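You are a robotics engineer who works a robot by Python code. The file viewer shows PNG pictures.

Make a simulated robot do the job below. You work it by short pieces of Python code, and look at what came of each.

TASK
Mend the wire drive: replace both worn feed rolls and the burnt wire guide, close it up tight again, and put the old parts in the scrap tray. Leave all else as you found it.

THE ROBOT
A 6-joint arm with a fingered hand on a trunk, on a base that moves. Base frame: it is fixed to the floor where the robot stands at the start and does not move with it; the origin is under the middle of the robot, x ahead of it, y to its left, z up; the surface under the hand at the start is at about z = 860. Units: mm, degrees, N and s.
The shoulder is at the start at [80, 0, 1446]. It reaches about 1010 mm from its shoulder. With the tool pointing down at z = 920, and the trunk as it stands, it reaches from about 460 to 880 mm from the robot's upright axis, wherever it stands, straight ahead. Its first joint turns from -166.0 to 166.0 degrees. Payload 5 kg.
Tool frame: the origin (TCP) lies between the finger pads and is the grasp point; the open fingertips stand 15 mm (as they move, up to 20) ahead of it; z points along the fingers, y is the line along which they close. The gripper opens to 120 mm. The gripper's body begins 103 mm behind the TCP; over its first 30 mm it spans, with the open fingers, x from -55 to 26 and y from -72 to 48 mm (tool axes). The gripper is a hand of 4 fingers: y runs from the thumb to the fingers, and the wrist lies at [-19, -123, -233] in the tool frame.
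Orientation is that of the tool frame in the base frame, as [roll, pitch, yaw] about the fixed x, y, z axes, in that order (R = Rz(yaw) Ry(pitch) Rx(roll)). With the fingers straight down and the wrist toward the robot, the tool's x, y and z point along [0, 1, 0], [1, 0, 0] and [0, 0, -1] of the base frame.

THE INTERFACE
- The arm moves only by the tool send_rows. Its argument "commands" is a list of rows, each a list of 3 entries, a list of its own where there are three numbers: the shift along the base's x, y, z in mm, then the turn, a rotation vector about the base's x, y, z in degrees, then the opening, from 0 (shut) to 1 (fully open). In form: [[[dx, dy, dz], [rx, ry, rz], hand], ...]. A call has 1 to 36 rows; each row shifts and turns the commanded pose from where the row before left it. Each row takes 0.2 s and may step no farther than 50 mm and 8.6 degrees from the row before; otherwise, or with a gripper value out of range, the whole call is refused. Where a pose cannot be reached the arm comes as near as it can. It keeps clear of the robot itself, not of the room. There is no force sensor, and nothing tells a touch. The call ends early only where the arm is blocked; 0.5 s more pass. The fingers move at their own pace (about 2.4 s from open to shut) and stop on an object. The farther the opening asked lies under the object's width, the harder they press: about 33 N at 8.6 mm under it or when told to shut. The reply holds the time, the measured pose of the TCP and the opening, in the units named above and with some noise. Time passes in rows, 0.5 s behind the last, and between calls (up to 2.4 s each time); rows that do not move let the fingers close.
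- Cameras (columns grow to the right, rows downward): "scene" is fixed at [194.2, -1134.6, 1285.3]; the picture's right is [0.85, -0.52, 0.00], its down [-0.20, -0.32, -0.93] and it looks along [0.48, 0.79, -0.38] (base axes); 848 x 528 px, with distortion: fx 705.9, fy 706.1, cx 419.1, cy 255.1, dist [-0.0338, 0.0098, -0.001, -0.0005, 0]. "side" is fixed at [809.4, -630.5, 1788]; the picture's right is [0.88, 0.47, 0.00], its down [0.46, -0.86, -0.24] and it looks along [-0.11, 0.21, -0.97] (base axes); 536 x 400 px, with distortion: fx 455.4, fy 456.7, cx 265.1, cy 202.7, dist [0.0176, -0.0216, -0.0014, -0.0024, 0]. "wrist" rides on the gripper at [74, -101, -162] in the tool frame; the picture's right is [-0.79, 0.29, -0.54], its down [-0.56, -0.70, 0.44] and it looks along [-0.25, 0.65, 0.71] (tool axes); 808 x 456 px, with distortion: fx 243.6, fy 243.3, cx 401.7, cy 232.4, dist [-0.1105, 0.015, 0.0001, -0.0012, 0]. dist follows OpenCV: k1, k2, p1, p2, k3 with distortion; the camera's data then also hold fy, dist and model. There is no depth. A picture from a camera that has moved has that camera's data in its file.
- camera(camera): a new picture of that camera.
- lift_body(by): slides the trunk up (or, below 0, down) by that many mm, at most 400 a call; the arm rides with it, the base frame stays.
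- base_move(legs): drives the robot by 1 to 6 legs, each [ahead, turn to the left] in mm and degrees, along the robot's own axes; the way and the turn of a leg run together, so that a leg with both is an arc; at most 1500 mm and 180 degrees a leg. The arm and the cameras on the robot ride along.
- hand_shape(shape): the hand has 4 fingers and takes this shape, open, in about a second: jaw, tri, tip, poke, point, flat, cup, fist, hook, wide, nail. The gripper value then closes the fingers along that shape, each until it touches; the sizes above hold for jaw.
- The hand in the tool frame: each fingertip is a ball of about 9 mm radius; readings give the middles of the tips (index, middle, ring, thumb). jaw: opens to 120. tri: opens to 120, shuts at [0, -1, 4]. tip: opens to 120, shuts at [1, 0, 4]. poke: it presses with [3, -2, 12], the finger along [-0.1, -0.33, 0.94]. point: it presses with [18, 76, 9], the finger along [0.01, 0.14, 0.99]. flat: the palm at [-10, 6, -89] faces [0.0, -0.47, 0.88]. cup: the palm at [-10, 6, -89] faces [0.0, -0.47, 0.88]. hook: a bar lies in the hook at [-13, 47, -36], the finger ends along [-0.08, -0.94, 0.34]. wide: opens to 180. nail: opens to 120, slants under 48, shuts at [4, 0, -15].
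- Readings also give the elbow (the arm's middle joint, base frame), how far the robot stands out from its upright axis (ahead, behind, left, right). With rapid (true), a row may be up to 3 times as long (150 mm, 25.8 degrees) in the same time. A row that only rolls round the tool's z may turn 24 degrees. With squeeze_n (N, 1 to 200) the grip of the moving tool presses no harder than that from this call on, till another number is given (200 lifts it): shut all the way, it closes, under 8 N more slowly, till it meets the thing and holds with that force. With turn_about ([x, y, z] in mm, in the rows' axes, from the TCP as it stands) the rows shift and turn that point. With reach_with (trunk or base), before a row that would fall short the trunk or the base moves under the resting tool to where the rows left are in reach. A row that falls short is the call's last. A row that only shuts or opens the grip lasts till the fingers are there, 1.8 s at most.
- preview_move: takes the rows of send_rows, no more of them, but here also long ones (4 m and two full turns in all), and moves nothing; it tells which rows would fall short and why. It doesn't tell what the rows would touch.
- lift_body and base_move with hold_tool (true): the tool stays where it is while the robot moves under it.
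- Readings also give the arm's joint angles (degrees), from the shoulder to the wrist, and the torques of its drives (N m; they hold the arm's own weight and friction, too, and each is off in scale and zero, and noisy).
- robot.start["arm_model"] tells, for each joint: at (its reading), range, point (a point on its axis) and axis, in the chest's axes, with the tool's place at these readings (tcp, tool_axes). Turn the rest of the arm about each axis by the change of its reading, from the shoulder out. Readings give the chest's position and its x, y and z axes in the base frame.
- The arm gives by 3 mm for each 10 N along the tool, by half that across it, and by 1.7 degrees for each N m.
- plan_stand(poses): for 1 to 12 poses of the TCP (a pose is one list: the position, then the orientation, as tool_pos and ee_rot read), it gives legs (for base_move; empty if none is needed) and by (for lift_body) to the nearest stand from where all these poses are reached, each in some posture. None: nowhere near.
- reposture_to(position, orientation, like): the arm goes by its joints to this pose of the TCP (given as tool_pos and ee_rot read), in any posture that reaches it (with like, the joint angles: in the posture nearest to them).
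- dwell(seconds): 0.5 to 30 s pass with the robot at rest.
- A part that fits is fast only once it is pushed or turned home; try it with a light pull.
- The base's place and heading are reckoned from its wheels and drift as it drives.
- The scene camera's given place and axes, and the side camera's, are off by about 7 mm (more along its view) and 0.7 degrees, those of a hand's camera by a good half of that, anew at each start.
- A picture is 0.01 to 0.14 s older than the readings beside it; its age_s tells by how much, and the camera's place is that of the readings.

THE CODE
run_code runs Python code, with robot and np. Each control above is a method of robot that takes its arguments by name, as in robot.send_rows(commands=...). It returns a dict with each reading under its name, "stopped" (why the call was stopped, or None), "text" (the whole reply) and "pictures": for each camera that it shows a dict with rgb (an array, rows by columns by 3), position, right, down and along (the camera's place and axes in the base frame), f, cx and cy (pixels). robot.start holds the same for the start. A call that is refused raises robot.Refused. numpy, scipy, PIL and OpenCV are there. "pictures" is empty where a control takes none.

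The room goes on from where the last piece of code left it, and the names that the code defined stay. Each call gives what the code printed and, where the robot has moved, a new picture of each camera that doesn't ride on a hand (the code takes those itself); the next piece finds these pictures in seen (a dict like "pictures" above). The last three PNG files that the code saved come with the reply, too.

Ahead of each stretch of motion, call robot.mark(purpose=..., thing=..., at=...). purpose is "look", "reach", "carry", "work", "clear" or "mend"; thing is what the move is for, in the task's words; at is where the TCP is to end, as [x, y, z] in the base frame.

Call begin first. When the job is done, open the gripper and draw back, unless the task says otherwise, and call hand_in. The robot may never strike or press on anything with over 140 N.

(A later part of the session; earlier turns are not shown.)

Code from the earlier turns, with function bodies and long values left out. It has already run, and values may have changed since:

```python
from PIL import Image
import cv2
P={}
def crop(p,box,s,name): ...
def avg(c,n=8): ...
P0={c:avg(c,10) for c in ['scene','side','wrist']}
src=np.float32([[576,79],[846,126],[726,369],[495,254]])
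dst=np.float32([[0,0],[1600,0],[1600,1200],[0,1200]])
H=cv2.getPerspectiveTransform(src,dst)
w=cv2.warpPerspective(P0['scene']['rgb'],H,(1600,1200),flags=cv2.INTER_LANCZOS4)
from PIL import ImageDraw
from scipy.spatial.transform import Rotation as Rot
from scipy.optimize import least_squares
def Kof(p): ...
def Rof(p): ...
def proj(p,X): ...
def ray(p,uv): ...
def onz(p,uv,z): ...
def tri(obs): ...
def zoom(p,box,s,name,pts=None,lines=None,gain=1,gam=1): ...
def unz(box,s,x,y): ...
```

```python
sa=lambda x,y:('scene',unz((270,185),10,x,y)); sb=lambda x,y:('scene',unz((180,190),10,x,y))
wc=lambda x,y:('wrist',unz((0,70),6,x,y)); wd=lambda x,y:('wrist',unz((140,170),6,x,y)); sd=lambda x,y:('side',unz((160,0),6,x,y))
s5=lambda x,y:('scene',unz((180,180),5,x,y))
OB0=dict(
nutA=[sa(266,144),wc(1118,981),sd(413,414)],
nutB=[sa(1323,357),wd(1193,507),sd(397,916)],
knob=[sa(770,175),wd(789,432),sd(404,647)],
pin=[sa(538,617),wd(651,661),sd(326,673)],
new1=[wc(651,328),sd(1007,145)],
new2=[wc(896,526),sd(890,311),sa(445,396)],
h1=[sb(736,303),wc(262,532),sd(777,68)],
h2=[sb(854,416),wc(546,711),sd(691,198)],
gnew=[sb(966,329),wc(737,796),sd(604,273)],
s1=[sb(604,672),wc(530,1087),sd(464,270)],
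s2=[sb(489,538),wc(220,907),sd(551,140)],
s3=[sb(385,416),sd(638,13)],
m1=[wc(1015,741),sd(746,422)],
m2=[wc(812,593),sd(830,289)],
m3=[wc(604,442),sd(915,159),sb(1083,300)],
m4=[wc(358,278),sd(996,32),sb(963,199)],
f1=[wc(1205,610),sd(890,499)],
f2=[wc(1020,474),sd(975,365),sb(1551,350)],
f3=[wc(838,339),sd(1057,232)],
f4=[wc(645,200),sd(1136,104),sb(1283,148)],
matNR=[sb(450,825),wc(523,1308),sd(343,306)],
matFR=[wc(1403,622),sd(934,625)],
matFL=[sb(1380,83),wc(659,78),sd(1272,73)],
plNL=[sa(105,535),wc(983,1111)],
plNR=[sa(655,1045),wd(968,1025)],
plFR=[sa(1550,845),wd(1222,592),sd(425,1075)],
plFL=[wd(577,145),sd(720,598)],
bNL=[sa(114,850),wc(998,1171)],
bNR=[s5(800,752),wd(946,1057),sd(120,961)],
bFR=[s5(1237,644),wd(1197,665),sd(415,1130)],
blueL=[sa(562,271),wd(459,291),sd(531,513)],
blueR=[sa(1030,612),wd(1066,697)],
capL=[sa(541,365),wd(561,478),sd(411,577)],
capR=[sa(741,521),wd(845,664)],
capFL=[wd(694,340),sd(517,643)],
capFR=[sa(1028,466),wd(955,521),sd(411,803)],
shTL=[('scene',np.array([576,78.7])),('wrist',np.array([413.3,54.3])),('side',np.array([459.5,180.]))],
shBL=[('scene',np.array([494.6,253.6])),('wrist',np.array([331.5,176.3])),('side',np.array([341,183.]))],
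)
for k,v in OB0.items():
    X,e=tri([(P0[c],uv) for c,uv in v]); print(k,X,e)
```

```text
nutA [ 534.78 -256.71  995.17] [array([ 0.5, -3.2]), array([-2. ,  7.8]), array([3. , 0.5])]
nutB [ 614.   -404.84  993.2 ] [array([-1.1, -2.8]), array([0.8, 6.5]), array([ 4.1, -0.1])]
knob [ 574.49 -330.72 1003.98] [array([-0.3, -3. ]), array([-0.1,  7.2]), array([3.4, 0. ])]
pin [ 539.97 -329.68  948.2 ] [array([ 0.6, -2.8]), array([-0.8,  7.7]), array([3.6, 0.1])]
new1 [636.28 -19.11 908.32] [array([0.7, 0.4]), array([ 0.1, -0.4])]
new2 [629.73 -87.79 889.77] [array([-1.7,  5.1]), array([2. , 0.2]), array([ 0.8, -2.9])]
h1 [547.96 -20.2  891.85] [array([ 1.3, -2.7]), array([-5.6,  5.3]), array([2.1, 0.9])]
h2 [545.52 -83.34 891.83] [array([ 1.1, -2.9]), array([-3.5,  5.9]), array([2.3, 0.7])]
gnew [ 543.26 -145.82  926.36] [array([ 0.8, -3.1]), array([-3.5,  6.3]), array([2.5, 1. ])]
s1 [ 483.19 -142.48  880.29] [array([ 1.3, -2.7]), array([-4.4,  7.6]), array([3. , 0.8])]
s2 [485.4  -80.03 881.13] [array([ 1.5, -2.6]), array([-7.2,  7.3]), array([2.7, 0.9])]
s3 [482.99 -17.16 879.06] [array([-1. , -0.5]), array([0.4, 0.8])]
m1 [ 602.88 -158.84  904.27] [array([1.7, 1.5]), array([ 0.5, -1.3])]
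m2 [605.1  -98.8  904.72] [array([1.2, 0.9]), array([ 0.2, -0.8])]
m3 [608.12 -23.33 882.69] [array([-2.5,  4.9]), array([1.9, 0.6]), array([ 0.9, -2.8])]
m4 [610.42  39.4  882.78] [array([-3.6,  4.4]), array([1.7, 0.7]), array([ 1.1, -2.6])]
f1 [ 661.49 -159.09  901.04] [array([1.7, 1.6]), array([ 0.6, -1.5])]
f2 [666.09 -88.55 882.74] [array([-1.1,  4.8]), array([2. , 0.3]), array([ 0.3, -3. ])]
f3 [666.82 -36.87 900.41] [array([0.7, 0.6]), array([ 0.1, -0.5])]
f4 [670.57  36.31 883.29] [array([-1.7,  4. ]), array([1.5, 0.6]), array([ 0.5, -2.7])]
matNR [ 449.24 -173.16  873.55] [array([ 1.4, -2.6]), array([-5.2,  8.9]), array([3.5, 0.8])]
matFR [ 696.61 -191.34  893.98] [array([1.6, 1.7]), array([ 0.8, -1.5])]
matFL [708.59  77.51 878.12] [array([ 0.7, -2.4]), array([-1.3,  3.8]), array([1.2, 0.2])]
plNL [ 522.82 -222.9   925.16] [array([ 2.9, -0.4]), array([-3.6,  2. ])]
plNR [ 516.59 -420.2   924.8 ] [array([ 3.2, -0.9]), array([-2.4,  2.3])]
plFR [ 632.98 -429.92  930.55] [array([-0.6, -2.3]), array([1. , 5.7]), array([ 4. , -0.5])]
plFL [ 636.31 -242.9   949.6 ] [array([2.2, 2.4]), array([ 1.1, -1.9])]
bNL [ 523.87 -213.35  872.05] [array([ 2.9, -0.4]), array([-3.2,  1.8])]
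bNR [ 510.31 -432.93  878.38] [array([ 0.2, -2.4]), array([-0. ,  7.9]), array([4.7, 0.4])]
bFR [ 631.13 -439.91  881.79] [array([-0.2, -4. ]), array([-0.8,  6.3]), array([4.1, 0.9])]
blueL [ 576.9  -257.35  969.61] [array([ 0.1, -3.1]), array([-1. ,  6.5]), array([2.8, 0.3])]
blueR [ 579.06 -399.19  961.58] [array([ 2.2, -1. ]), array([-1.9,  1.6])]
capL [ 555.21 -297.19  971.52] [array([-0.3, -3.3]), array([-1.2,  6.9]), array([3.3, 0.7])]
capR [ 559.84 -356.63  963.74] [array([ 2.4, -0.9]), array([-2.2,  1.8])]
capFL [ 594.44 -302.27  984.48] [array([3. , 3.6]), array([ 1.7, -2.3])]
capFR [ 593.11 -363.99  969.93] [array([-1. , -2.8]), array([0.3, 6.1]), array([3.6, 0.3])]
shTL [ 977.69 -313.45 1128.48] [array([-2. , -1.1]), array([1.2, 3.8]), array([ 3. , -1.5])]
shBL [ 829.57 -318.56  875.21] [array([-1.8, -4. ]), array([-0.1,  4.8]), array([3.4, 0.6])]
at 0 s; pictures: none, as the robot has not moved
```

```python
def adj(p,d):
    # d: shift (camera axes) and rotvec deg (camera axes)
    q=dict(p); R=Rof(p); q['position']=p['position']+R.T@d[:3]
    R2=Rot.from_rotvec(np.radians(d[3:6])).as_matrix().T@R
    q['right'],q['down'],q['along']=R2; return q
names=list(OB0)
X0=np.array([tri([(P0[c],uv) for c,uv in OB0[k]])[0] for k in names])
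cams=['scene','side','wrist']
sig={'scene':[5,5,9,.5,.5,.5],'side':[5,5,9,.5,.5,.5],'wrist':[3,3,5,.3,.3,.3]}
def res(x):
    C={c:adj(P0[c],x[6*i:6*i+6]) for i,c in enumerate(cams)}
    X=x[18:].reshape(-1,3); r=[]
    for i,k in enumerate(names):
        for c,uv in OB0[k]: r+=list((proj(C[c],X[i])[0]-uv)/0.3)
    for i,c in enumerate(cams): r+=list(x[6*i:6*i+6]/sig[c])
    return np.array(r)
s=least_squares(res,np.r_[np.zeros(18),X0.ravel()],loss='soft_l1',f_scale=2)
print(s.x[:18].reshape(3,6))
C0={c:adj(P0[c],s.x[6*i:6*i+6]) for i,c in enumerate(cams)}
for k,v in OB0.items():
    X,e=tri([(C0[c],uv) for c,uv in v]); print(k,X,e)
```

```text
[[ 0.28  1.14  6.18  0.07  0.2  -0.27]
 [ 2.92 -0.89 -3.51 -0.23  0.88 -0.22]
 [ 0.57  1.29 -1.66 -0.4  -0.15 -0.03]]
nutA [ 541.19 -249.66  986.51] [array([ 0. , -0.1]), array([-0.2,  0.2]), array([0.1, 0.1])]
nutB [ 620.9  -401.73  986.89] [array([-0.2, -0. ]), array([0.1, 0.1]), array([0.1, 0. ])]
knob [ 581.29 -325.86  996.46] [array([ 0., -0.]), array([-0. ,  0.1]), array([ 0., -0.])]
pin [ 546.24 -324.92  940.44] [array([0.4, 0.2]), array([-0. ,  0.1]), array([-0.1, -0.3])]
new1 [646.79   8.61 877.93] [array([0.1, 0.1]), array([ 0. , -0.1])]
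new2 [639.19 -75.08 877.98] [array([-0.,  0.]), array([-0.1, -0.2]), array([0.3, 0.1])]
h1 [555.61  -6.12 880.05] [array([-0.,  0.]), array([-0.1, -0.1]), array([-0.,  0.])]
h2 [552.98 -71.2  880.43] [array([-0.,  0.]), array([ 0.1, -0. ]), array([-0., -0.])]
gnew [ 550.4  -135.46  915.86] [array([-0.1, -0.2]), array([-0.6, -0.1]), array([0. , 0.4])]
s1 [ 489.28 -133.04  870.  ] [array([-0.,  0.]), array([0.2, 0. ]), array([ 0. , -0.1])]
s2 [491.63 -68.71 870.24] [array([ 0., -0.]), array([0.2, 0.1]), array([ 0. , -0.1])]
s3 [494.35  -3.72 869.99] [array([0.1, 0.1]), array([-0. , -0.1])]
m1 [ 611.97 -137.9   870.61] [array([0., 0.]), array([ 0., -0.])]
m2 [614.21 -73.88 871.07] [array([0.1, 0.1]), array([ 0. , -0.1])]
m3 [617.27  -8.72 870.4 ] [array([0.1, 0. ]), array([ 0., -0.]), array([-0.,  0.])]
m4 [619.76  55.97 870.19] [array([-0.,  0.]), array([ 0., -0.]), array([ 0., -0.])]
f1 [ 673.47 -140.53  871.62] [array([-0., -0.]), array([-0.,  0.])]
f2 [676.43 -75.74 870.84] [array([ 0.1, -0. ]), array([ 0., -0.]), array([-0.,  0.])]
f3 [678.92 -11.1  870.76] [array([-0.2, -0.1]), array([-0. ,  0.1])]
f4 [681.44  53.23 870.58] [array([ 0.1, -0.1]), array([0. , 0.2]), array([-0.3, -0. ])]
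matNR [ 454.76 -165.1   864.06] [array([ 0.1, -0. ]), array([0.2, 0.2]), array([ 0.1, -0.1])]
matFR [ 709.94 -175.79  866.62] [array([-0.3, -0.3]), array([-0.1,  0.3])]
matFL [720.57  95.94 865.11] [array([0.1, 0.2]), array([ 0.2, -0.1]), array([-0.1, -0.2])]
plNL [ 523.   -224.58  924.07] [array([ 0.1, -0. ]), array([-0.1,  0. ])]
plNR [ 515.94 -422.69  924.51] [array([ 0.1, -0. ]), array([-0.1,  0.1])]
plFR [ 640.16 -426.97  924.03] [array([0.2, 0.6]), array([ 0.4, -0.3]), array([-0.2, -0.5])]
plFL [ 646.86 -230.07  924.61] [array([0.1, 0.1]), array([ 0., -0.])]
bNL [ 523.88 -215.45  871.51] [array([-0.1,  0. ]), array([ 0.1, -0.1])]
bNR [ 516.07 -430.05  872.07] [array([0. , 0.2]), array([0.3, 0.1]), array([ 0.1, -0.3])]
bFR [ 638.45 -436.93  874.91] [array([ 0.4, -1. ]), array([-1.1,  0.3]), array([-0.2,  0.7])]
blueL [ 584.26 -250.2   960.66] [array([0., 0.]), array([-0.1, -0.1]), array([-0.1,  0.1])]
blueR [ 578.63 -401.55  960.59] [array([-0.1,  0.1]), array([ 0.1, -0.1])]
capL [ 561.88 -291.43  963.27] [array([-0.3, -0.2]), array([-0.3, -0.3]), array([-0.1,  0.5])]
capR [ 559.66 -358.71  962.54] [array([-0.1,  0. ]), array([ 0.1, -0.1])]
capFL [ 602.94 -292.97  961.57] [array([0.3, 0.3]), array([ 0.2, -0.2])]
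capFR [ 600.03 -359.94  962.75] [array([-0.5,  0.1]), array([ 0.1, -0.6]), array([-0.2,  0.3])]
shTL [ 990.06 -308.12 1125.24] [array([0.3, 0.1]), array([ 0., -0.]), array([-0.1, -0.3])]
shBL [ 841.39 -312.58  866.55] [array([-0.5, -1. ]), array([-0.6,  0.4]), array([0.2, 1. ])]
at 0 s; pictures: none, as the robot has not moved
```

```python
AM=robot.start['arm_model']
def fk(q,chest=(0,0,1445.5)):
    R=np.eye(3);t=np.zeros(3); pts=[]
    for i in range(7):
        a=np.array(AM['axis'][i]);p=np.array(AM['point'][i])
        pts.append(R@p+t+chest)
        if np.linalg.norm(a)<.5: continue
        Ri=Rot.from_rotvec(a/np.linalg.norm(a)*np.radians(q[i]-AM['at'][i])).as_matrix()
        t=R@(p-Ri@p)+t; R=R@Ri
    return R@np.array(AM['tcp'])+t+chest, R@np.array(AM['tool_axes']).T, pts
def Rdown(yaw): return Rot.from_euler('xyz',[180,0,yaw],degrees=True).as_matrix()
def ik(pos,R,q0,chest=(0,0,1445.5)):
    idx=[0,1,3,4,5,6]
    def f(x):
        q=np.zeros(7);q[idx]=x;p,Rq,_=fk(q,chest)
        return np.r_[p-pos,300*Rot.from_matrix(Rq@R.T).as_rotvec()]
    s=least_squares(f,np.array(q0)[idx]);q=np.zeros(7);q[idx]=s.x
    return q,np.linalg.norm(s.fun)
rng=np.array(AM['range'])
for nm,pos in dict(A=[541,-250,978],B=[621,-402,978]).items():
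  for ch in [1445.5,1545]:
    print(nm,ch)
    for sg in (1,-1):
        q=AM['at']
        for y in np.arange(90,90+sg*230,sg*10):
            q,e=ik(np.array(pos),Rdown(y),q,(0,0,ch))
            ok=e<1 and np.all(q>=rng[:,0]) and np.all(q<=rng[:,1])
            if (y%30==0) or not ok: print(y,np.round(q),round(e,1),ok)
            if not ok: break
for uv in [(203,247),(256,283),(206,357),(153,320)]: print(onz(C0['side'],uv,895))
for uv in [(0,342),(218,28),(536,20)]: print('table',onz(C0['side'],uv,862))
```

```text
A 1445.5
90 [ 39.  13.   0. 111.  22. -93. -31.] 0.0 True
120 [  42.   20.    0.  100.   36. -104.  -58.] 0.0 True
150 [  41.   29.    0.   86.   41. -116.  -83.] 0.0 False
90 [ 39.  13.   0. 111.  22. -93. -31.] 0.0 True
60 [ 31.   9.   0. 116.   0. -88.  -1.] 0.0 True
30 [ 22.  10.   0. 114. -22. -93.  31.] 0.0 True
0 [  16.   16.    0.  106.  -37. -106.   58.] 0.0 True
-20 [  15.   21.    0.   97.  -42. -116.   75.] 0.0 False
A 1545
90 [ 39.   8.   0.  99.  23. -78. -38.] 0.0 True
120 [ 42.  16.   0.  88.  35. -91. -67.] 0.0 True
150 [  41.   26.    0.   73.   37. -104.  -94.] 0.0 True
180 [  38.   35.    0.   57.   31. -114. -120.] 0.0 True
190 [  36.   38.    0.   52.   28. -116. -130.] 0.0 False
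90 [ 39.   8.   0.  99.  23. -78. -38.] 0.0 True
60 [ 31.   4.   0. 104.   1. -71.  -1.] 0.0 True
30 [ 22.   5.   0. 102. -22. -78.  37.] 0.0 True
0 [ 16.  12.   0.  94. -35. -93.  68.] 0.0 True
-30 [  15.   21.    0.   81.  -38. -109.   95.] 0.0 True
-50 [  16.   28.    0.   70.  -34. -116.  114.] 0.0 False
B 1445.5
90 [ 45.  34.   0.  76.  26. -83. -42.] 0.0 True
120 [ 47.  45.   0.  57.  36. -91. -73.] 0.0 True
150 [  46.   66.    0.   12.   35.  -90. -110.] 3.2 False
90 [ 45.  34.   0.  76.  26. -83. -42.] 0.0 True
60 [ 40.  29.   0.  85.   6. -78.  -9.] 0.0 True
30 [ 33.  29.   0.  86. -16. -81.  24.] 0.0 True
0 [ 28.  34.   0.  76. -32. -91.  56.] 0.0 True
-30 [  26.   44.    0.   58.  -38. -102.   86.] 0.0 True
-60 [ 27.  66.   0.  12. -31. -99. 124.] 1.4 False
B 1545
90 [ 45.  33.   0.  62.  27. -69. -49.] 0.0 True
120 [ 47.  47.   0.  36.  37. -76. -84.] 0.0 True
130 [  47.   58.    0.   12.   39.  -72. -100.] 2.5 False
90 [ 45.  33.   0.  62.  27. -69. -49.] 0.0 True
60 [ 40.  26.   0.  73.   7. -63. -11.] 0.0 True
30 [ 33.  26.   0.  73. -17. -66.  29.] 0.0 True
0 [ 28.  32.   0.  63. -33. -77.  64.] 0.0 True
-30 [ 26.  46.   0.  38. -37. -87.  97.] 0.0 True
-50 [ 26.  59.   0.  12. -33. -86. 120.] 15.3 False
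[ 656.59 -569.02  895.  ]
[ 782.1  -580.89  895.  ]
[ 765.09 -744.37  895.  ]
[ 643.34 -733.92  895.  ]
table [ 400.61 -911.15  862.  ]
table [ 428.3  -112.97  862.  ]
table [1070.13  266.06  862.  ]
at 0 s; pictures: none, as the robot has not moved
```

```python
def yawrange(pos,ch,m=3):
    az=np.degrees(np.arctan2(pos[1]-ch[1],pos[0]-ch[0]-80)); y0=round((90+az)/5)*5
    out=[]
    for sg in (-1,1):
        q=[-az,20,0,100,0,-85,0]; last=None
        for y in np.arange(y0,y0+sg*200,sg*5):
            q,e=ik(np.array(pos,float),Rdown(y),q,ch)
            ok=e<.5 and np.all(np.delete(q-rng[:,0],2)>=m) and np.all(np.delete(rng[:,1]-q,2)>=m) and q[3]>25
            if not ok: break
            last=y
        out.append(None if last is None else int(last))
    return out
T=dict(A=[541,-250,980],B=[621,-402,980],roll=[560,-358,945],new=[647,8,875],tray=[705,-640,875])
for S in [(80,0),(110,-150),(100,-200),(90,-250),(60,-300)]:
    for h in [1445,1500,1550]:
        print(S,h,{k:yawrange(v,(S[0]-80,S[1],h)) for k,v in T.items()})
print(robot.plan_stand(poses=[[541,-250,980,180,0,90],[621,-402,980,180,0,90],[647,8,875,180,0,90],[705,-640,875,180,0,60]])['text'])
zoom(P0['side'],(0,0,268,200),5,'a.png',gam=.6)
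zoom(P0['wrist'],(0,280,400,456),4,'b.png',gam=.6)
```

```text
(80, 0) 1445 {'A': [-10, 135], 'B': [-55, 145], 'roll': [-40, 180], 'new': [-25, 220], 'tray': [None, None]}
(80, 0) 1500 {'A': [-25, 155], 'B': [-45, 135], 'roll': [-75, 165], 'new': [-35, 195], 'tray': [None, None]}
(80, 0) 1550 {'A': [-35, 175], 'B': [-35, 125], 'roll': [-60, 150], 'new': [-15, 180], 'tray': [None, None]}
(110, -150) 1445 {'A': [15, 140], 'B': [-15, 150], 'roll': [-10, 145], 'new': [-5, 240], 'tray': [15, 70]}
(110, -150) 1500 {'A': [5, 155], 'B': [-30, 170], 'roll': [-25, 160], 'new': [-20, 215], 'tray': [None, None]}
(110, -150) 1550 {'A': [-10, 170], 'B': [-55, 190], 'roll': [-40, 185], 'new': [-5, 200], 'tray': [None, None]}
(100, -200) 1445 {'A': [20, 145], 'B': [-5, 150], 'roll': [-5, 150], 'new': [-20, 225], 'tray': [5, 85]}
(100, -200) 1500 {'A': [10, 160], 'B': [-20, 170], 'roll': [-15, 165], 'new': [-5, 205], 'tray': [25, 65]}
(100, -200) 1550 {'A': [-5, 175], 'B': [-40, 205], 'roll': [-30, 185], 'new': [15, 190], 'tray': [None, None]}
(90, -250) 1445 {'A': [30, 155], 'B': [0, 155], 'roll': [5, 155], 'new': [0, 215], 'tray': [-5, 100]}
(90, -250) 1500 {'A': [15, 170], 'B': [-15, 175], 'roll': [-10, 170], 'new': [15, 195], 'tray': [15, 85]}
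(90, -250) 1550 {'A': [5, 180], 'B': [-30, 215], 'roll': [-25, 190], 'new': [30, 180], 'tray': [None, None]}
(60, -300) 1445 {'A': [30, 165], 'B': [0, 165], 'roll': [5, 165], 'new': [25, 190], 'tray': [0, 105]}
(60, -300) 1500 {'A': [15, 180], 'B': [-15, 190], 'roll': [-5, 180], 'new': [40, 180], 'tray': [20, 90]}
(60, -300) 1550 {'A': [5, 195], 'B': [-35, 205], 'roll': [-25, 205], 'new': [55, 160], 'tray': [None, None]}
legs: [[0.0, -71.6], [237.2, 0.0], [0.0, 71.6]]
by: -100.0
at 0 s; pictures: scene, side, a.png, b.png
```

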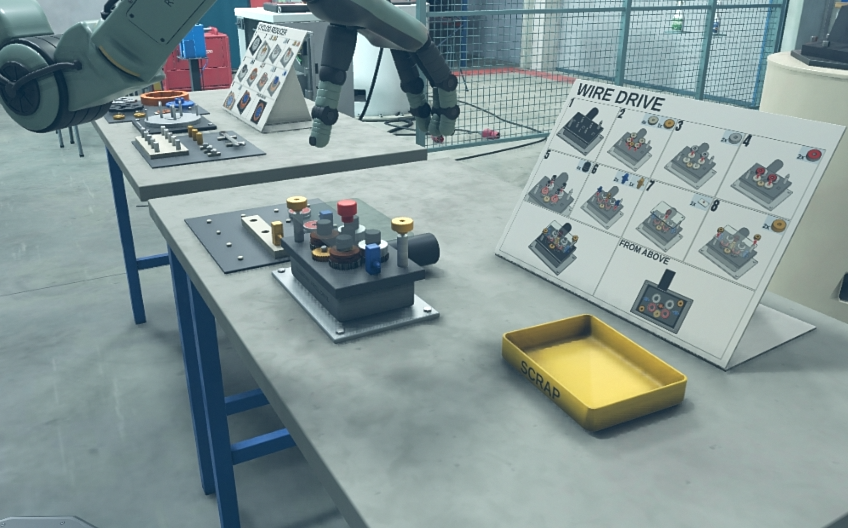

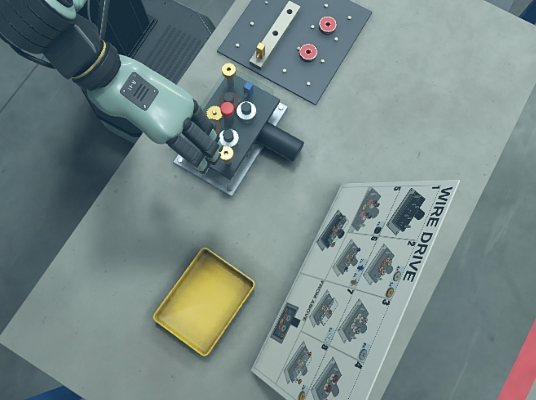

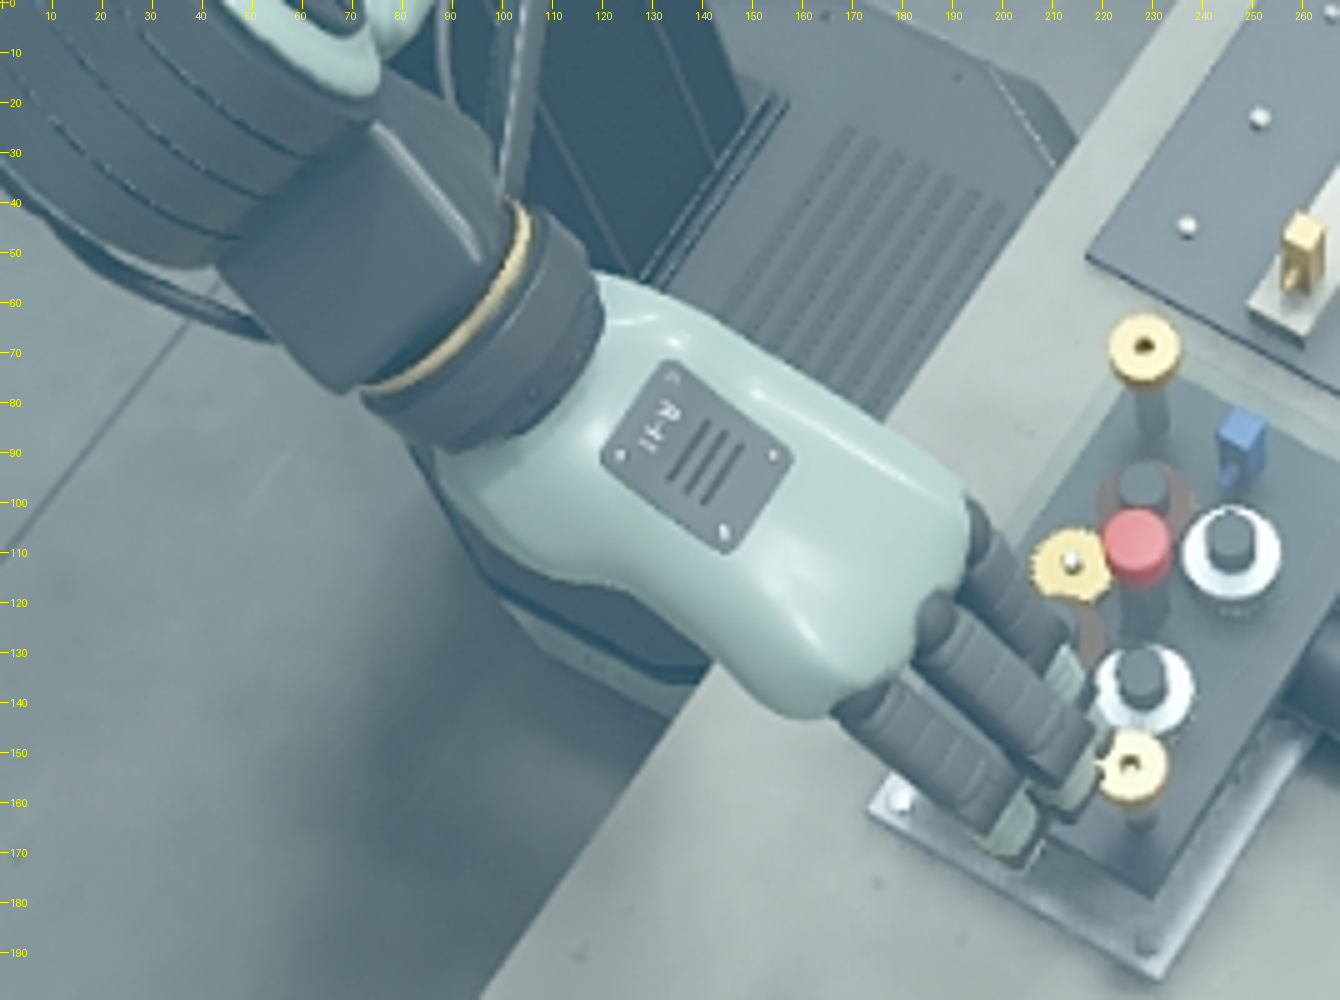

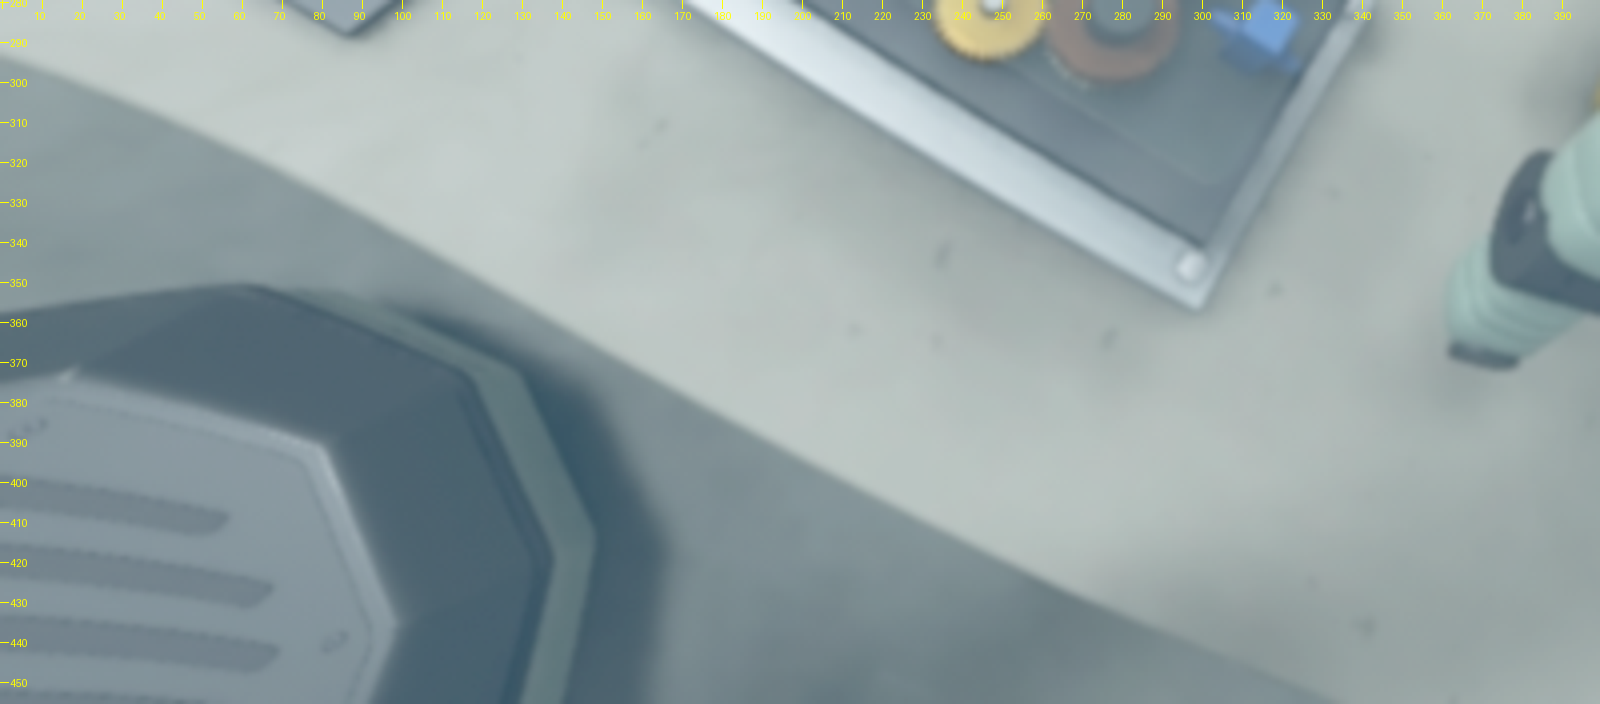

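```python
T=dict(A=[541,-250,980],B=[621,-402,980],L=[562,-291,945],R=[560,-358,945],new=[647,8,875],tray=[700,-630,875])
for S in [(60,-230),(50,-260),(30,-280),(20,-320)]:
    for h in [1490,1530]:
        print(S,h,{k:yawrange(v,(S[0]-80,S[1],h)) for k,v in T.items()})
print('table corner',onz(C0['scene'],(149,200),862), onz(C0['scene'],(373,527),862))
print('legs',onz(C0['scene'],(208,494),0),onz(C0['scene'],(139,323),0))
for z in (30,100): print('base',[onz(C0['wrist'],uv,z) for uv in [(92,354),(130,372),(148,414),(139,455)]])
print('leg ray',[onz(C0['scene'],(228,527),z) for z in (0,50,100,200)],[onz(C0['scene'],(200,300),z) for z in (600,650,700)])
```

```text
(60, -230) 1490 {'A': [10, 170], 'B': [-20, 190], 'L': [-5, 180], 'R': [-15, 175], 'new': [20, 190], 'tray': [30, 70]}
(60, -230) 1530 {'A': [0, 180], 'B': [-40, 195], 'L': [-15, 195], 'R': [-25, 190], 'new': [30, 175], 'tray': [None, None]}
(50, -260) 1490 {'A': [15, 175], 'B': [-20, 210], 'L': [0, 185], 'R': [-10, 180], 'new': [30, 180], 'tray': [25, 75]}
(50, -260) 1530 {'A': [5, 185], 'B': [-40, 195], 'L': [-15, 200], 'R': [-25, 195], 'new': [40, 170], 'tray': [None, None]}
(30, -280) 1490 {'A': [15, 180], 'B': [-20, 200], 'L': [-5, 190], 'R': [-10, 185], 'new': [40, 170], 'tray': [35, 70]}
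(30, -280) 1530 {'A': [5, 190], 'B': [-50, 185], 'L': [-15, 220], 'R': [-25, 240], 'new': [55, 155], 'tray': [None, None]}
(20, -320) 1490 {'A': [15, 185], 'B': [-20, 200], 'L': [0, 200], 'R': [-10, 190], 'new': [60, 160], 'tray': [30, 80]}
(20, -320) 1530 {'A': [5, 200], 'B': [-45, 190], 'L': [-15, 235], 'R': [-25, 230], 'new': [70, 145], 'tray': [None, None]}
table corner [436.35 260.58 862.  ] [ 400.5  -732.44  862.  ]
legs [501.25 412.59   0.  ] [ 548.36 1511.28    0.  ]
base [array([292.09,  63.64,  30.  ]), array([291.5 , -70.17,  30.  ]), array([ 207.34, -206.05,   30.  ]), array([ 106.89, -263.06,   30.  ])]
base [array([301.27,  39.36, 100.  ]), array([300.72, -86.95, 100.  ]), array([ 221.27, -215.22,  100.  ]), array([ 126.45, -269.04,  100.  ])]
leg ray [array([509.38, 268.82,   0.  ]), array([497.21, 214.25,  50.  ]), array([485.03, 159.68, 100.  ]), array([460.68,  50.54, 200.  ])] [array([523.29, 319.79, 600.  ]), array([499.38, 213.47, 650.  ]), array([475.47, 107.15, 700.  ])]
at 0 s; pictures: none, as the robot has not moved
```

```python
for S in [(80,0),(0,-80),(0,-285),(61,-256)]:
    print(S,ik(np.array([559.7,-444,1117.8]),Rdown(90),AM['at'],(S[0]-80,S[1],1525)))
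```

```text
(80, 0) (array([ 52.42,  35.86,   0.  ,  83.49,  28.57, -94.11, -43.82]), np.float64(3.6070639999506865e-13))
(0, -80) (array([ 41.29,  35.36,   0.  ,  84.42,  23.4 , -90.24, -34.93]), np.float64(6.475145371541954e-11))
(0, -285) (array([ 22.25,  21.78,   0.  , 108.32,  13.23, -95.07, -16.89]), np.float64(9.982810269114614e-11))
(61, -256) (array([ 28.92,  16.82,   0.  , 116.31,  17.16, -99.31, -20.95]), np.float64(2.123231131275563e-11))
at 0 s; pictures: none, as the robot has not moved
```

```python
def show(r,keys=('clock','stopped','tool_pos','ee_rot','grip_width','joint angles')):
    print(' | '.join(f"{k}: {r.get(k)}" for k in keys))
robot.mark(purpose='reach',thing='wire drive',at=[560,-444,1118])
r=robot.lift_body(by=80,hold_tool=True); show(r)
r=robot.base_move(legs=[[0,-90],[205,0],[0,50]],hold_tool=True); print(r['text'])
r=robot.hand_shape(shape='tri'); print(r['text'])
P1={c:avg(c,6) for c in ['scene','side','wrist']}
rr=robot.camera(camera='wrist'); print(rr.keys()); print(rr['text'])
zoom(P1['wrist'],(0,0,808,456),2,'c.png')
zoom(P1['scene'],(280,0,500,170),6,'a.png',gam=.7)
```

```text
clock: 1.7 | stopped: None | tool_pos: [560.0, -446.8, 1115.9] | ee_rot: [180.0, 0.0, 90.0] | grip_width: 119.6 | joint angles: [52.5, 35.9, 0.0, 83.3, 28.6, -94.0, -43.9]
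clock: 26.6
tool_pos: [551.6, -450.6, 1116.8]
ee_rot: [-180.0, -0.3, 90.0]
grip_width: 119.8
shape: jaw
fingertips: [[7.0, 68.9, 3.6], [-14.2, 68.8, 5.8], [-35.8, 68.8, 0.2], [0.1, -69.6, 2.0]]
joint angles: [-12.6, 17.3, 0.0, 115.6, 17.2, -99.2, -20.8]
joint torques: [3.65, 22.37, -2.94, 8.66, 0.93, 0.85, -0.11]
elbow: [186.7, -335.9, 1144.4]
trunk travel left (down, up): [-803.0, 37.0]
robot x, y, heading: [-9.1, -208.0, -41.4]
stands out: [675.0, 296.0, 338.0, 338.0]
chest position: [-10.7, -207.6, 1524.4]
chest axes: [[0.7496, -0.6619, 0.0], [0.6619, 0.7496, 0.0001], [0.0, -0.0001, 1.0]]
clock: 27.5
tool_pos: [551.7, -450.7, 1116.9]
ee_rot: [-180.0, -0.2, 90.0]
grip_width: 118.4
shape: tri
fingertips: [[10.0, 68.0, 3.8], [-11.1, 69.0, 5.0], [-33.2, -9.0, -60.2], [-0.2, -70.6, 1.4]]
joint angles: [-12.6, 17.3, 0.0, 115.6, 17.1, -99.2, -20.8]
joint torques: [3.53, 22.72, -3.06, 8.89, 0.83, 0.81, -0.06]
elbow: [186.7, -335.9, 1144.4]
trunk travel left (down, up): [-803.0, 37.0]
robot x, y, heading: [-9.1, -208.0, -41.5]
stands out: [666.0, 296.0, 338.0, 338.0]
chest position: [-10.6, -207.4, 1524.4]
chest axes: [[0.7492, -0.6624, 0.0], [0.6624, 0.7492, 0.0], [0.0001, 0.0, 1.0]]
dict_keys(['stopped', 'text', 'taken', 'pictures'])
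taken
at 28 s; pictures: scene, side, c.png, a.png
```

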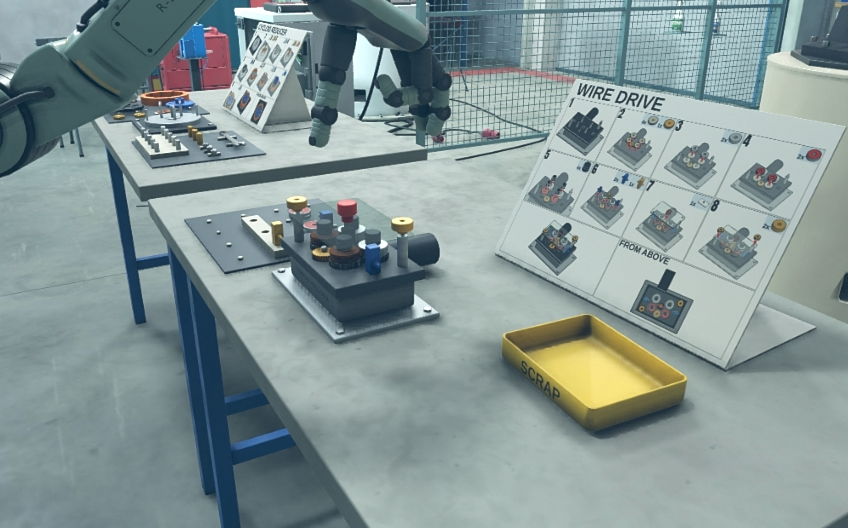

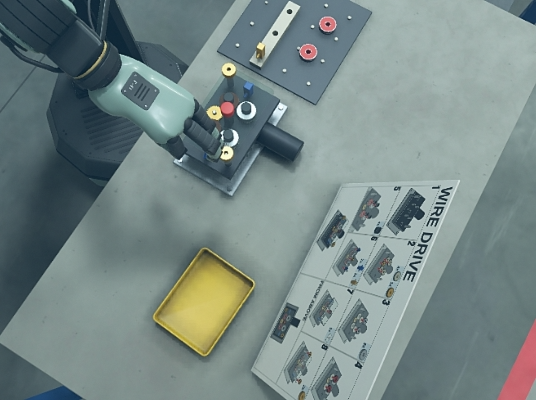

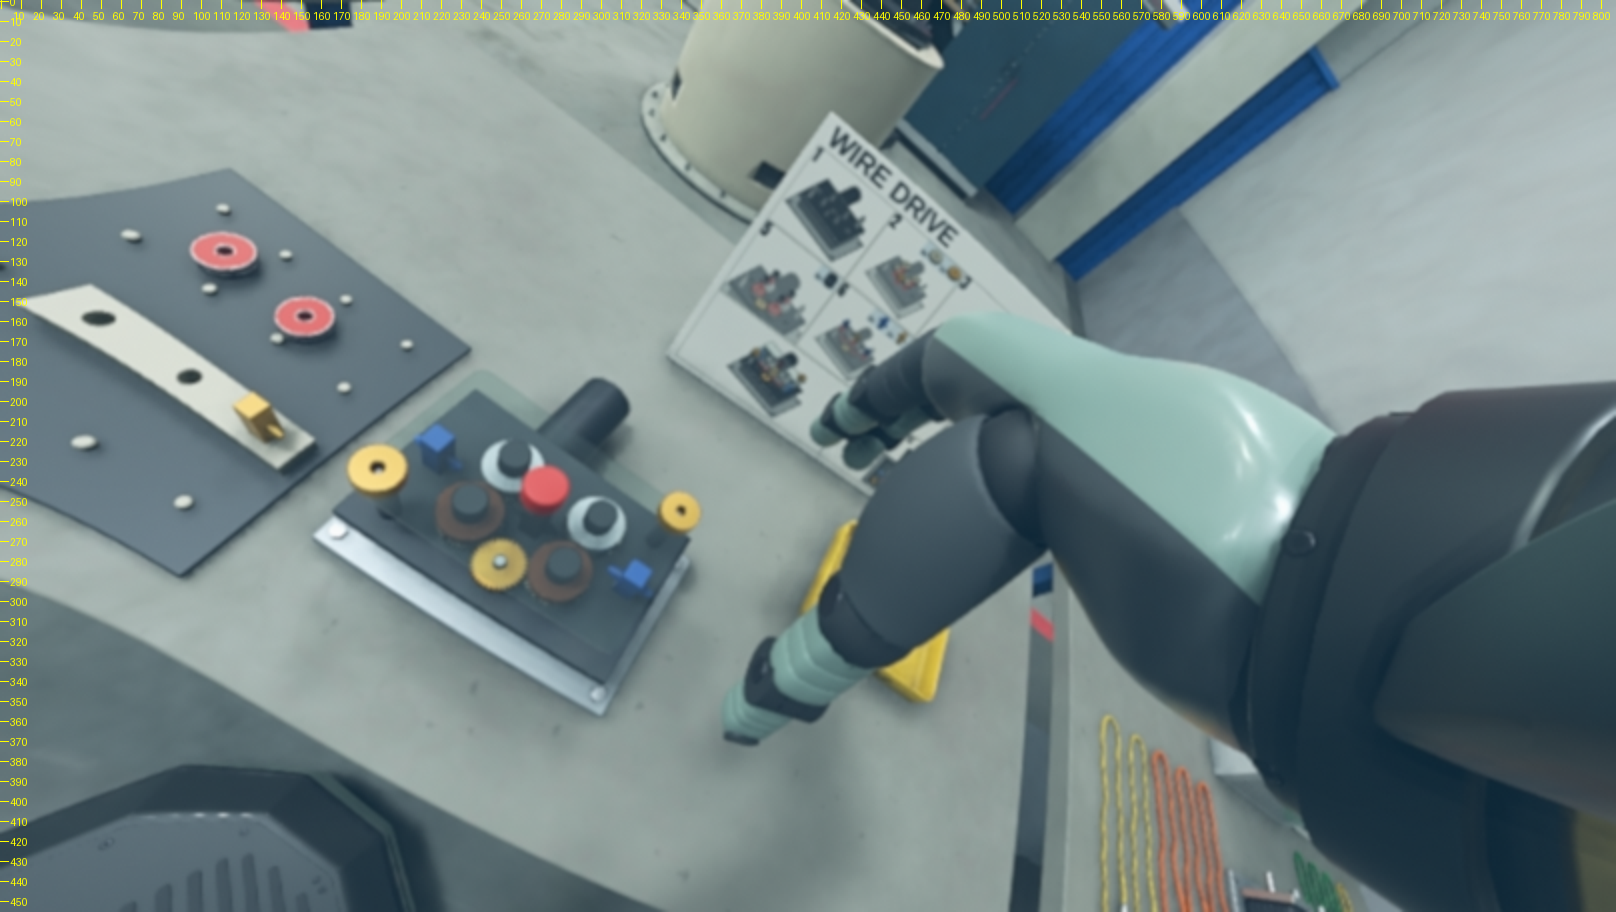

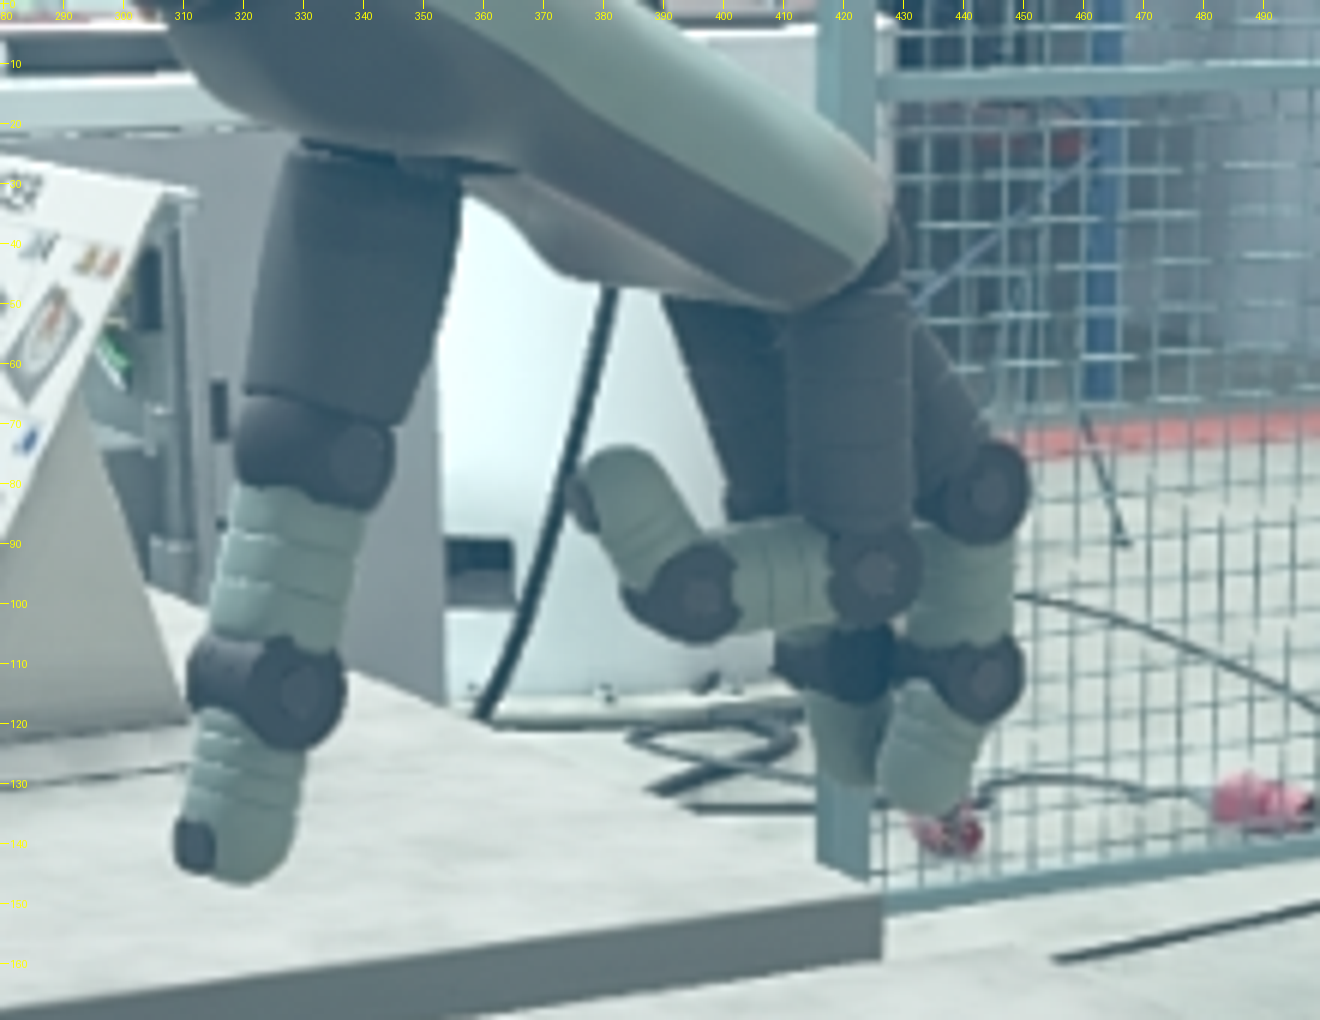

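```python
def circ(c,r,n=48):
    t=np.linspace(0,2*np.pi,n+1); return np.array(c,float)+np.c_[r*np.cos(t),r*np.sin(t),0*t]
X={k:tri([(C0[c],uv) for c,uv in v])[0] for k,v in OB0.items()}
def at(k,z): return np.r_[X[k][:2],z]
L=[]
for k in ['nutA','nutB']:
    for z,r_ in [(986.7,14),(976.7,14),(971.5,8),(968,7),(924.3,7)]: L.append(proj(C0['scene'],circ(at(k,z),r_))[24:])
for k in ['capL','capR']:
    for z,r_ in [(962.7,10),(946,10),(946,20),(934.5,20),(924.3,21)]: L.append(proj(C0['scene'],circ(at(k,z),r_))[22:46])
for z,r_ in [(996.5,13),(982,13),(971.5,7.5)]: L.append(proj(C0['scene'],circ(at('knob',z),r_))[22:46])
zoom(P0['scene'],(280,190,420,280),11,'a.png',lines=L,gam=.7)
print(onz(C0['wrist'],wd(595,72)[1],970),onz(C0['side'],sd(690,548)[1],970),onz(C0['scene'],sa(870,125)[1],970),tri([(C0['wrist'],wd(595,72)[1]),(C0['side'],sd(692,548)[1]),(C0['scene'],sa(870,125)[1])]))
```

```text
[ 640.09 -238.22  970.  ] [ 638.56 -240.11  970.  ] [ 639.94 -237.4   970.  ] (array([ 639.24, -239.29,  970.7 ]), [array([0.3, 0.5]), array([ 0.2, -0.4]), array([ 0.1, -0. ])])
at 28 s; pictures: a.png
```

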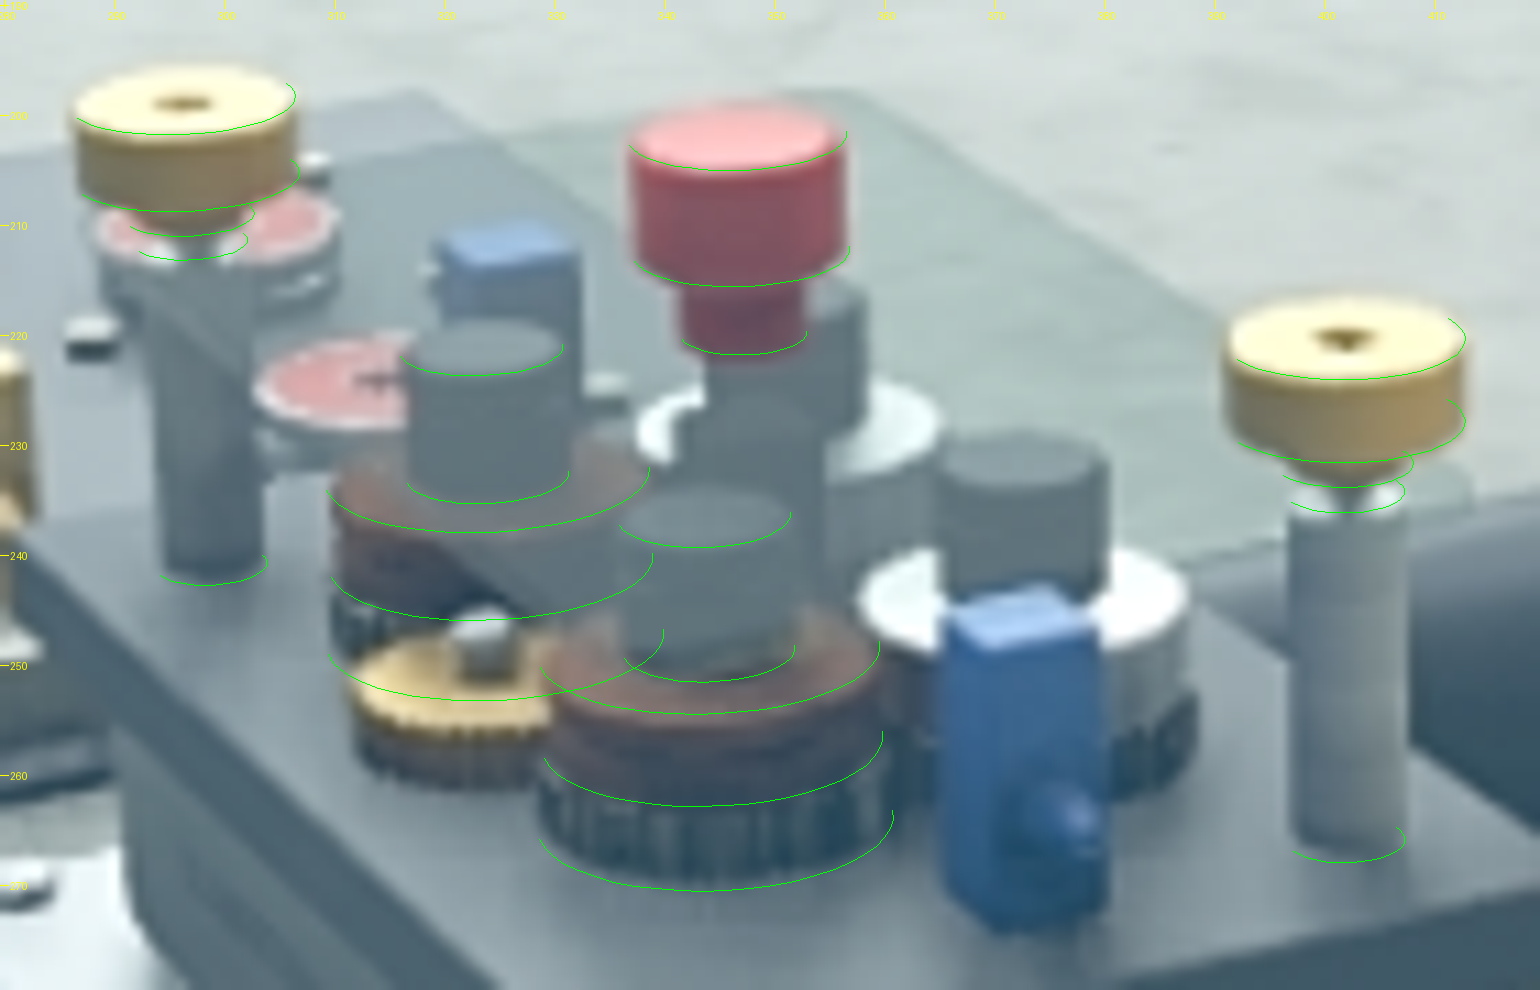

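```python
def RR(r): return Rot.from_euler('xyz',r['ee_rot'],degrees=True).as_matrix()
class S_: pass
st=S_(); st.p=np.array(r['tool_pos']); st.R=RR(r); st.g=1.0; st.last=r
def yawof(R): return np.degrees(np.arctan2(R[1,0],R[0,0]))
def rv(Ra,Rb): return np.degrees(Rot.from_matrix(Rb@Ra.T).as_rotvec())
def plan(wps,v=30,w=8,blend=25,ease=True):
    # wps: list of (pos,R,g); returns poses, one a row
    W=[(st.p,st.R,st.g)]
    for p,R,g in wps:
        W.append((W[-1][0] if p is None else np.array(p,float), W[-1][1] if R is None else (Rdown(R) if np.isscalar(R) else R), W[-1][2] if g is None else g))
    D=[]
    for a,b in zip(W[:-1],W[1:]):
        n=max(2,int(max(np.linalg.norm(b[0]-a[0]),np.linalg.norm(rv(a[1],b[1]))*v/w)*2))
        d=np.radians(rv(a[1],b[1]))
        for t in np.arange(n)/n: D.append((a[0]+t*(b[0]-a[0]),Rot.from_rotvec(d*t).as_matrix()@a[1],a[2]+t*(b[2]-a[2])))
    D.append(W[-1])
    Pp=np.array([d[0] for d in D]); k=int(blend*2)
    if len(W)>2 and k>0:
        Q=Pp.copy()
        for i in range(len(Pp)):
            h=min(k,i,len(Pp)-1-i); Q[i]=Pp[i-h:i+h+1].mean(0)
        Pp=Q
    tot=(len(D)-1)/2/v
    n=max(1,int(np.ceil(tot+(1 if ease and tot>.6 else 0))))
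    wt=np.ones(n)
    if ease and n>=3: wt[0]=.55; wt[-1]=.45
    u=np.cumsum(wt)/wt.sum()*(len(D)-1)
    out=[]
    for x in u:
        i=min(int(x),len(D)-2); f=x-i
        out.append((Pp[i]+f*(Pp[i+1]-Pp[i]),Rot.from_rotvec(np.radians(rv(D[i][1],D[i+1][1]))*f).as_matrix()@D[i][1],D[i][2]+f*(D[i+1][2]-D[i][2])))
    out[-1]=W[-1]
    return out
def torows(poses):
    p,R=st.p,st.R; rows=[]
    for q,Q,g in poses:
        rows.append([[float(x) for x in q-p],[float(x) for x in rv(R,Q)],float(np.clip(g,0,1))]); p,R=q,Q
    return rows
def send(poses,quiet=False,**kw):
    for i in range(0,len(poses),36):
        ch=poses[i:i+36]
        r=robot.send_rows(commands=torows(ch),**kw); st.last=r
        st.p,st.R,st.g=ch[-1]
        if r['stopped']:
            print('STOPPED',r['text']); st.p=np.array(r['tool_pos']); st.R=RR(r); raise RuntimeError('stopped')
    if not quiet: rep(r)
    return r
def rep(r):
    print(f"t {r['clock']} pos {r['tool_pos']} err {np.array(r['tool_pos'])-st.p} rot {r['ee_rot']} rerr {rv(st.R,RR(r))} w {r['grip_width']} chest {r['chest position'][2]}")
def go(wps,v=30,w=8,blend=25,quiet=False,**kw): return send(plan(wps,v,w,blend),quiet,**kw)
def grip(g,**kw): return send([(st.p,st.R,g)],**kw)
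def prev(wps,**kw):
    print(robot.preview_move(commands=torows(plan(wps,**kw))[:36])['text'])
V=[]
def snap(tag,cams=('wrist',),n=3):
    d={c:avg(c,n) for c in cams}; d['tag']=tag; d['r']=st.last; V.append(d); return d
V.append(dict(P1,tag='v1',r=r))
prev([([590,-425,1075],30,.6),([615,-407,1030],-25,.4)])
robot.mark(purpose='reach',thing='brass nut (right) of the cover',at=[615,-407,988])
r=go([([590,-425,1075],30,.6)])
d=snap('v2',('wrist','scene','side'))
zoom(d['wrist'],(0,0,808,456),2,'c.png')
```

```text
every row is in reach
fingertips at the last pose, as now bent (base frame): [[597.0, -473.0, 1025.0], [576.0, -464.0, 1024.0], [589.0, -384.0, 1089.0], [645.0, -343.0, 1027.0]]
t 29.8 pos [591.4, -424.6, 1073.9] err [ 1.4  0.4 -1.1] rot [-179.9, 0.4, 29.7] rerr [-0.11  0.4  -0.3 ] w 69.5 chest 1524.4
at 30 s; pictures: scene, side, c.png
```

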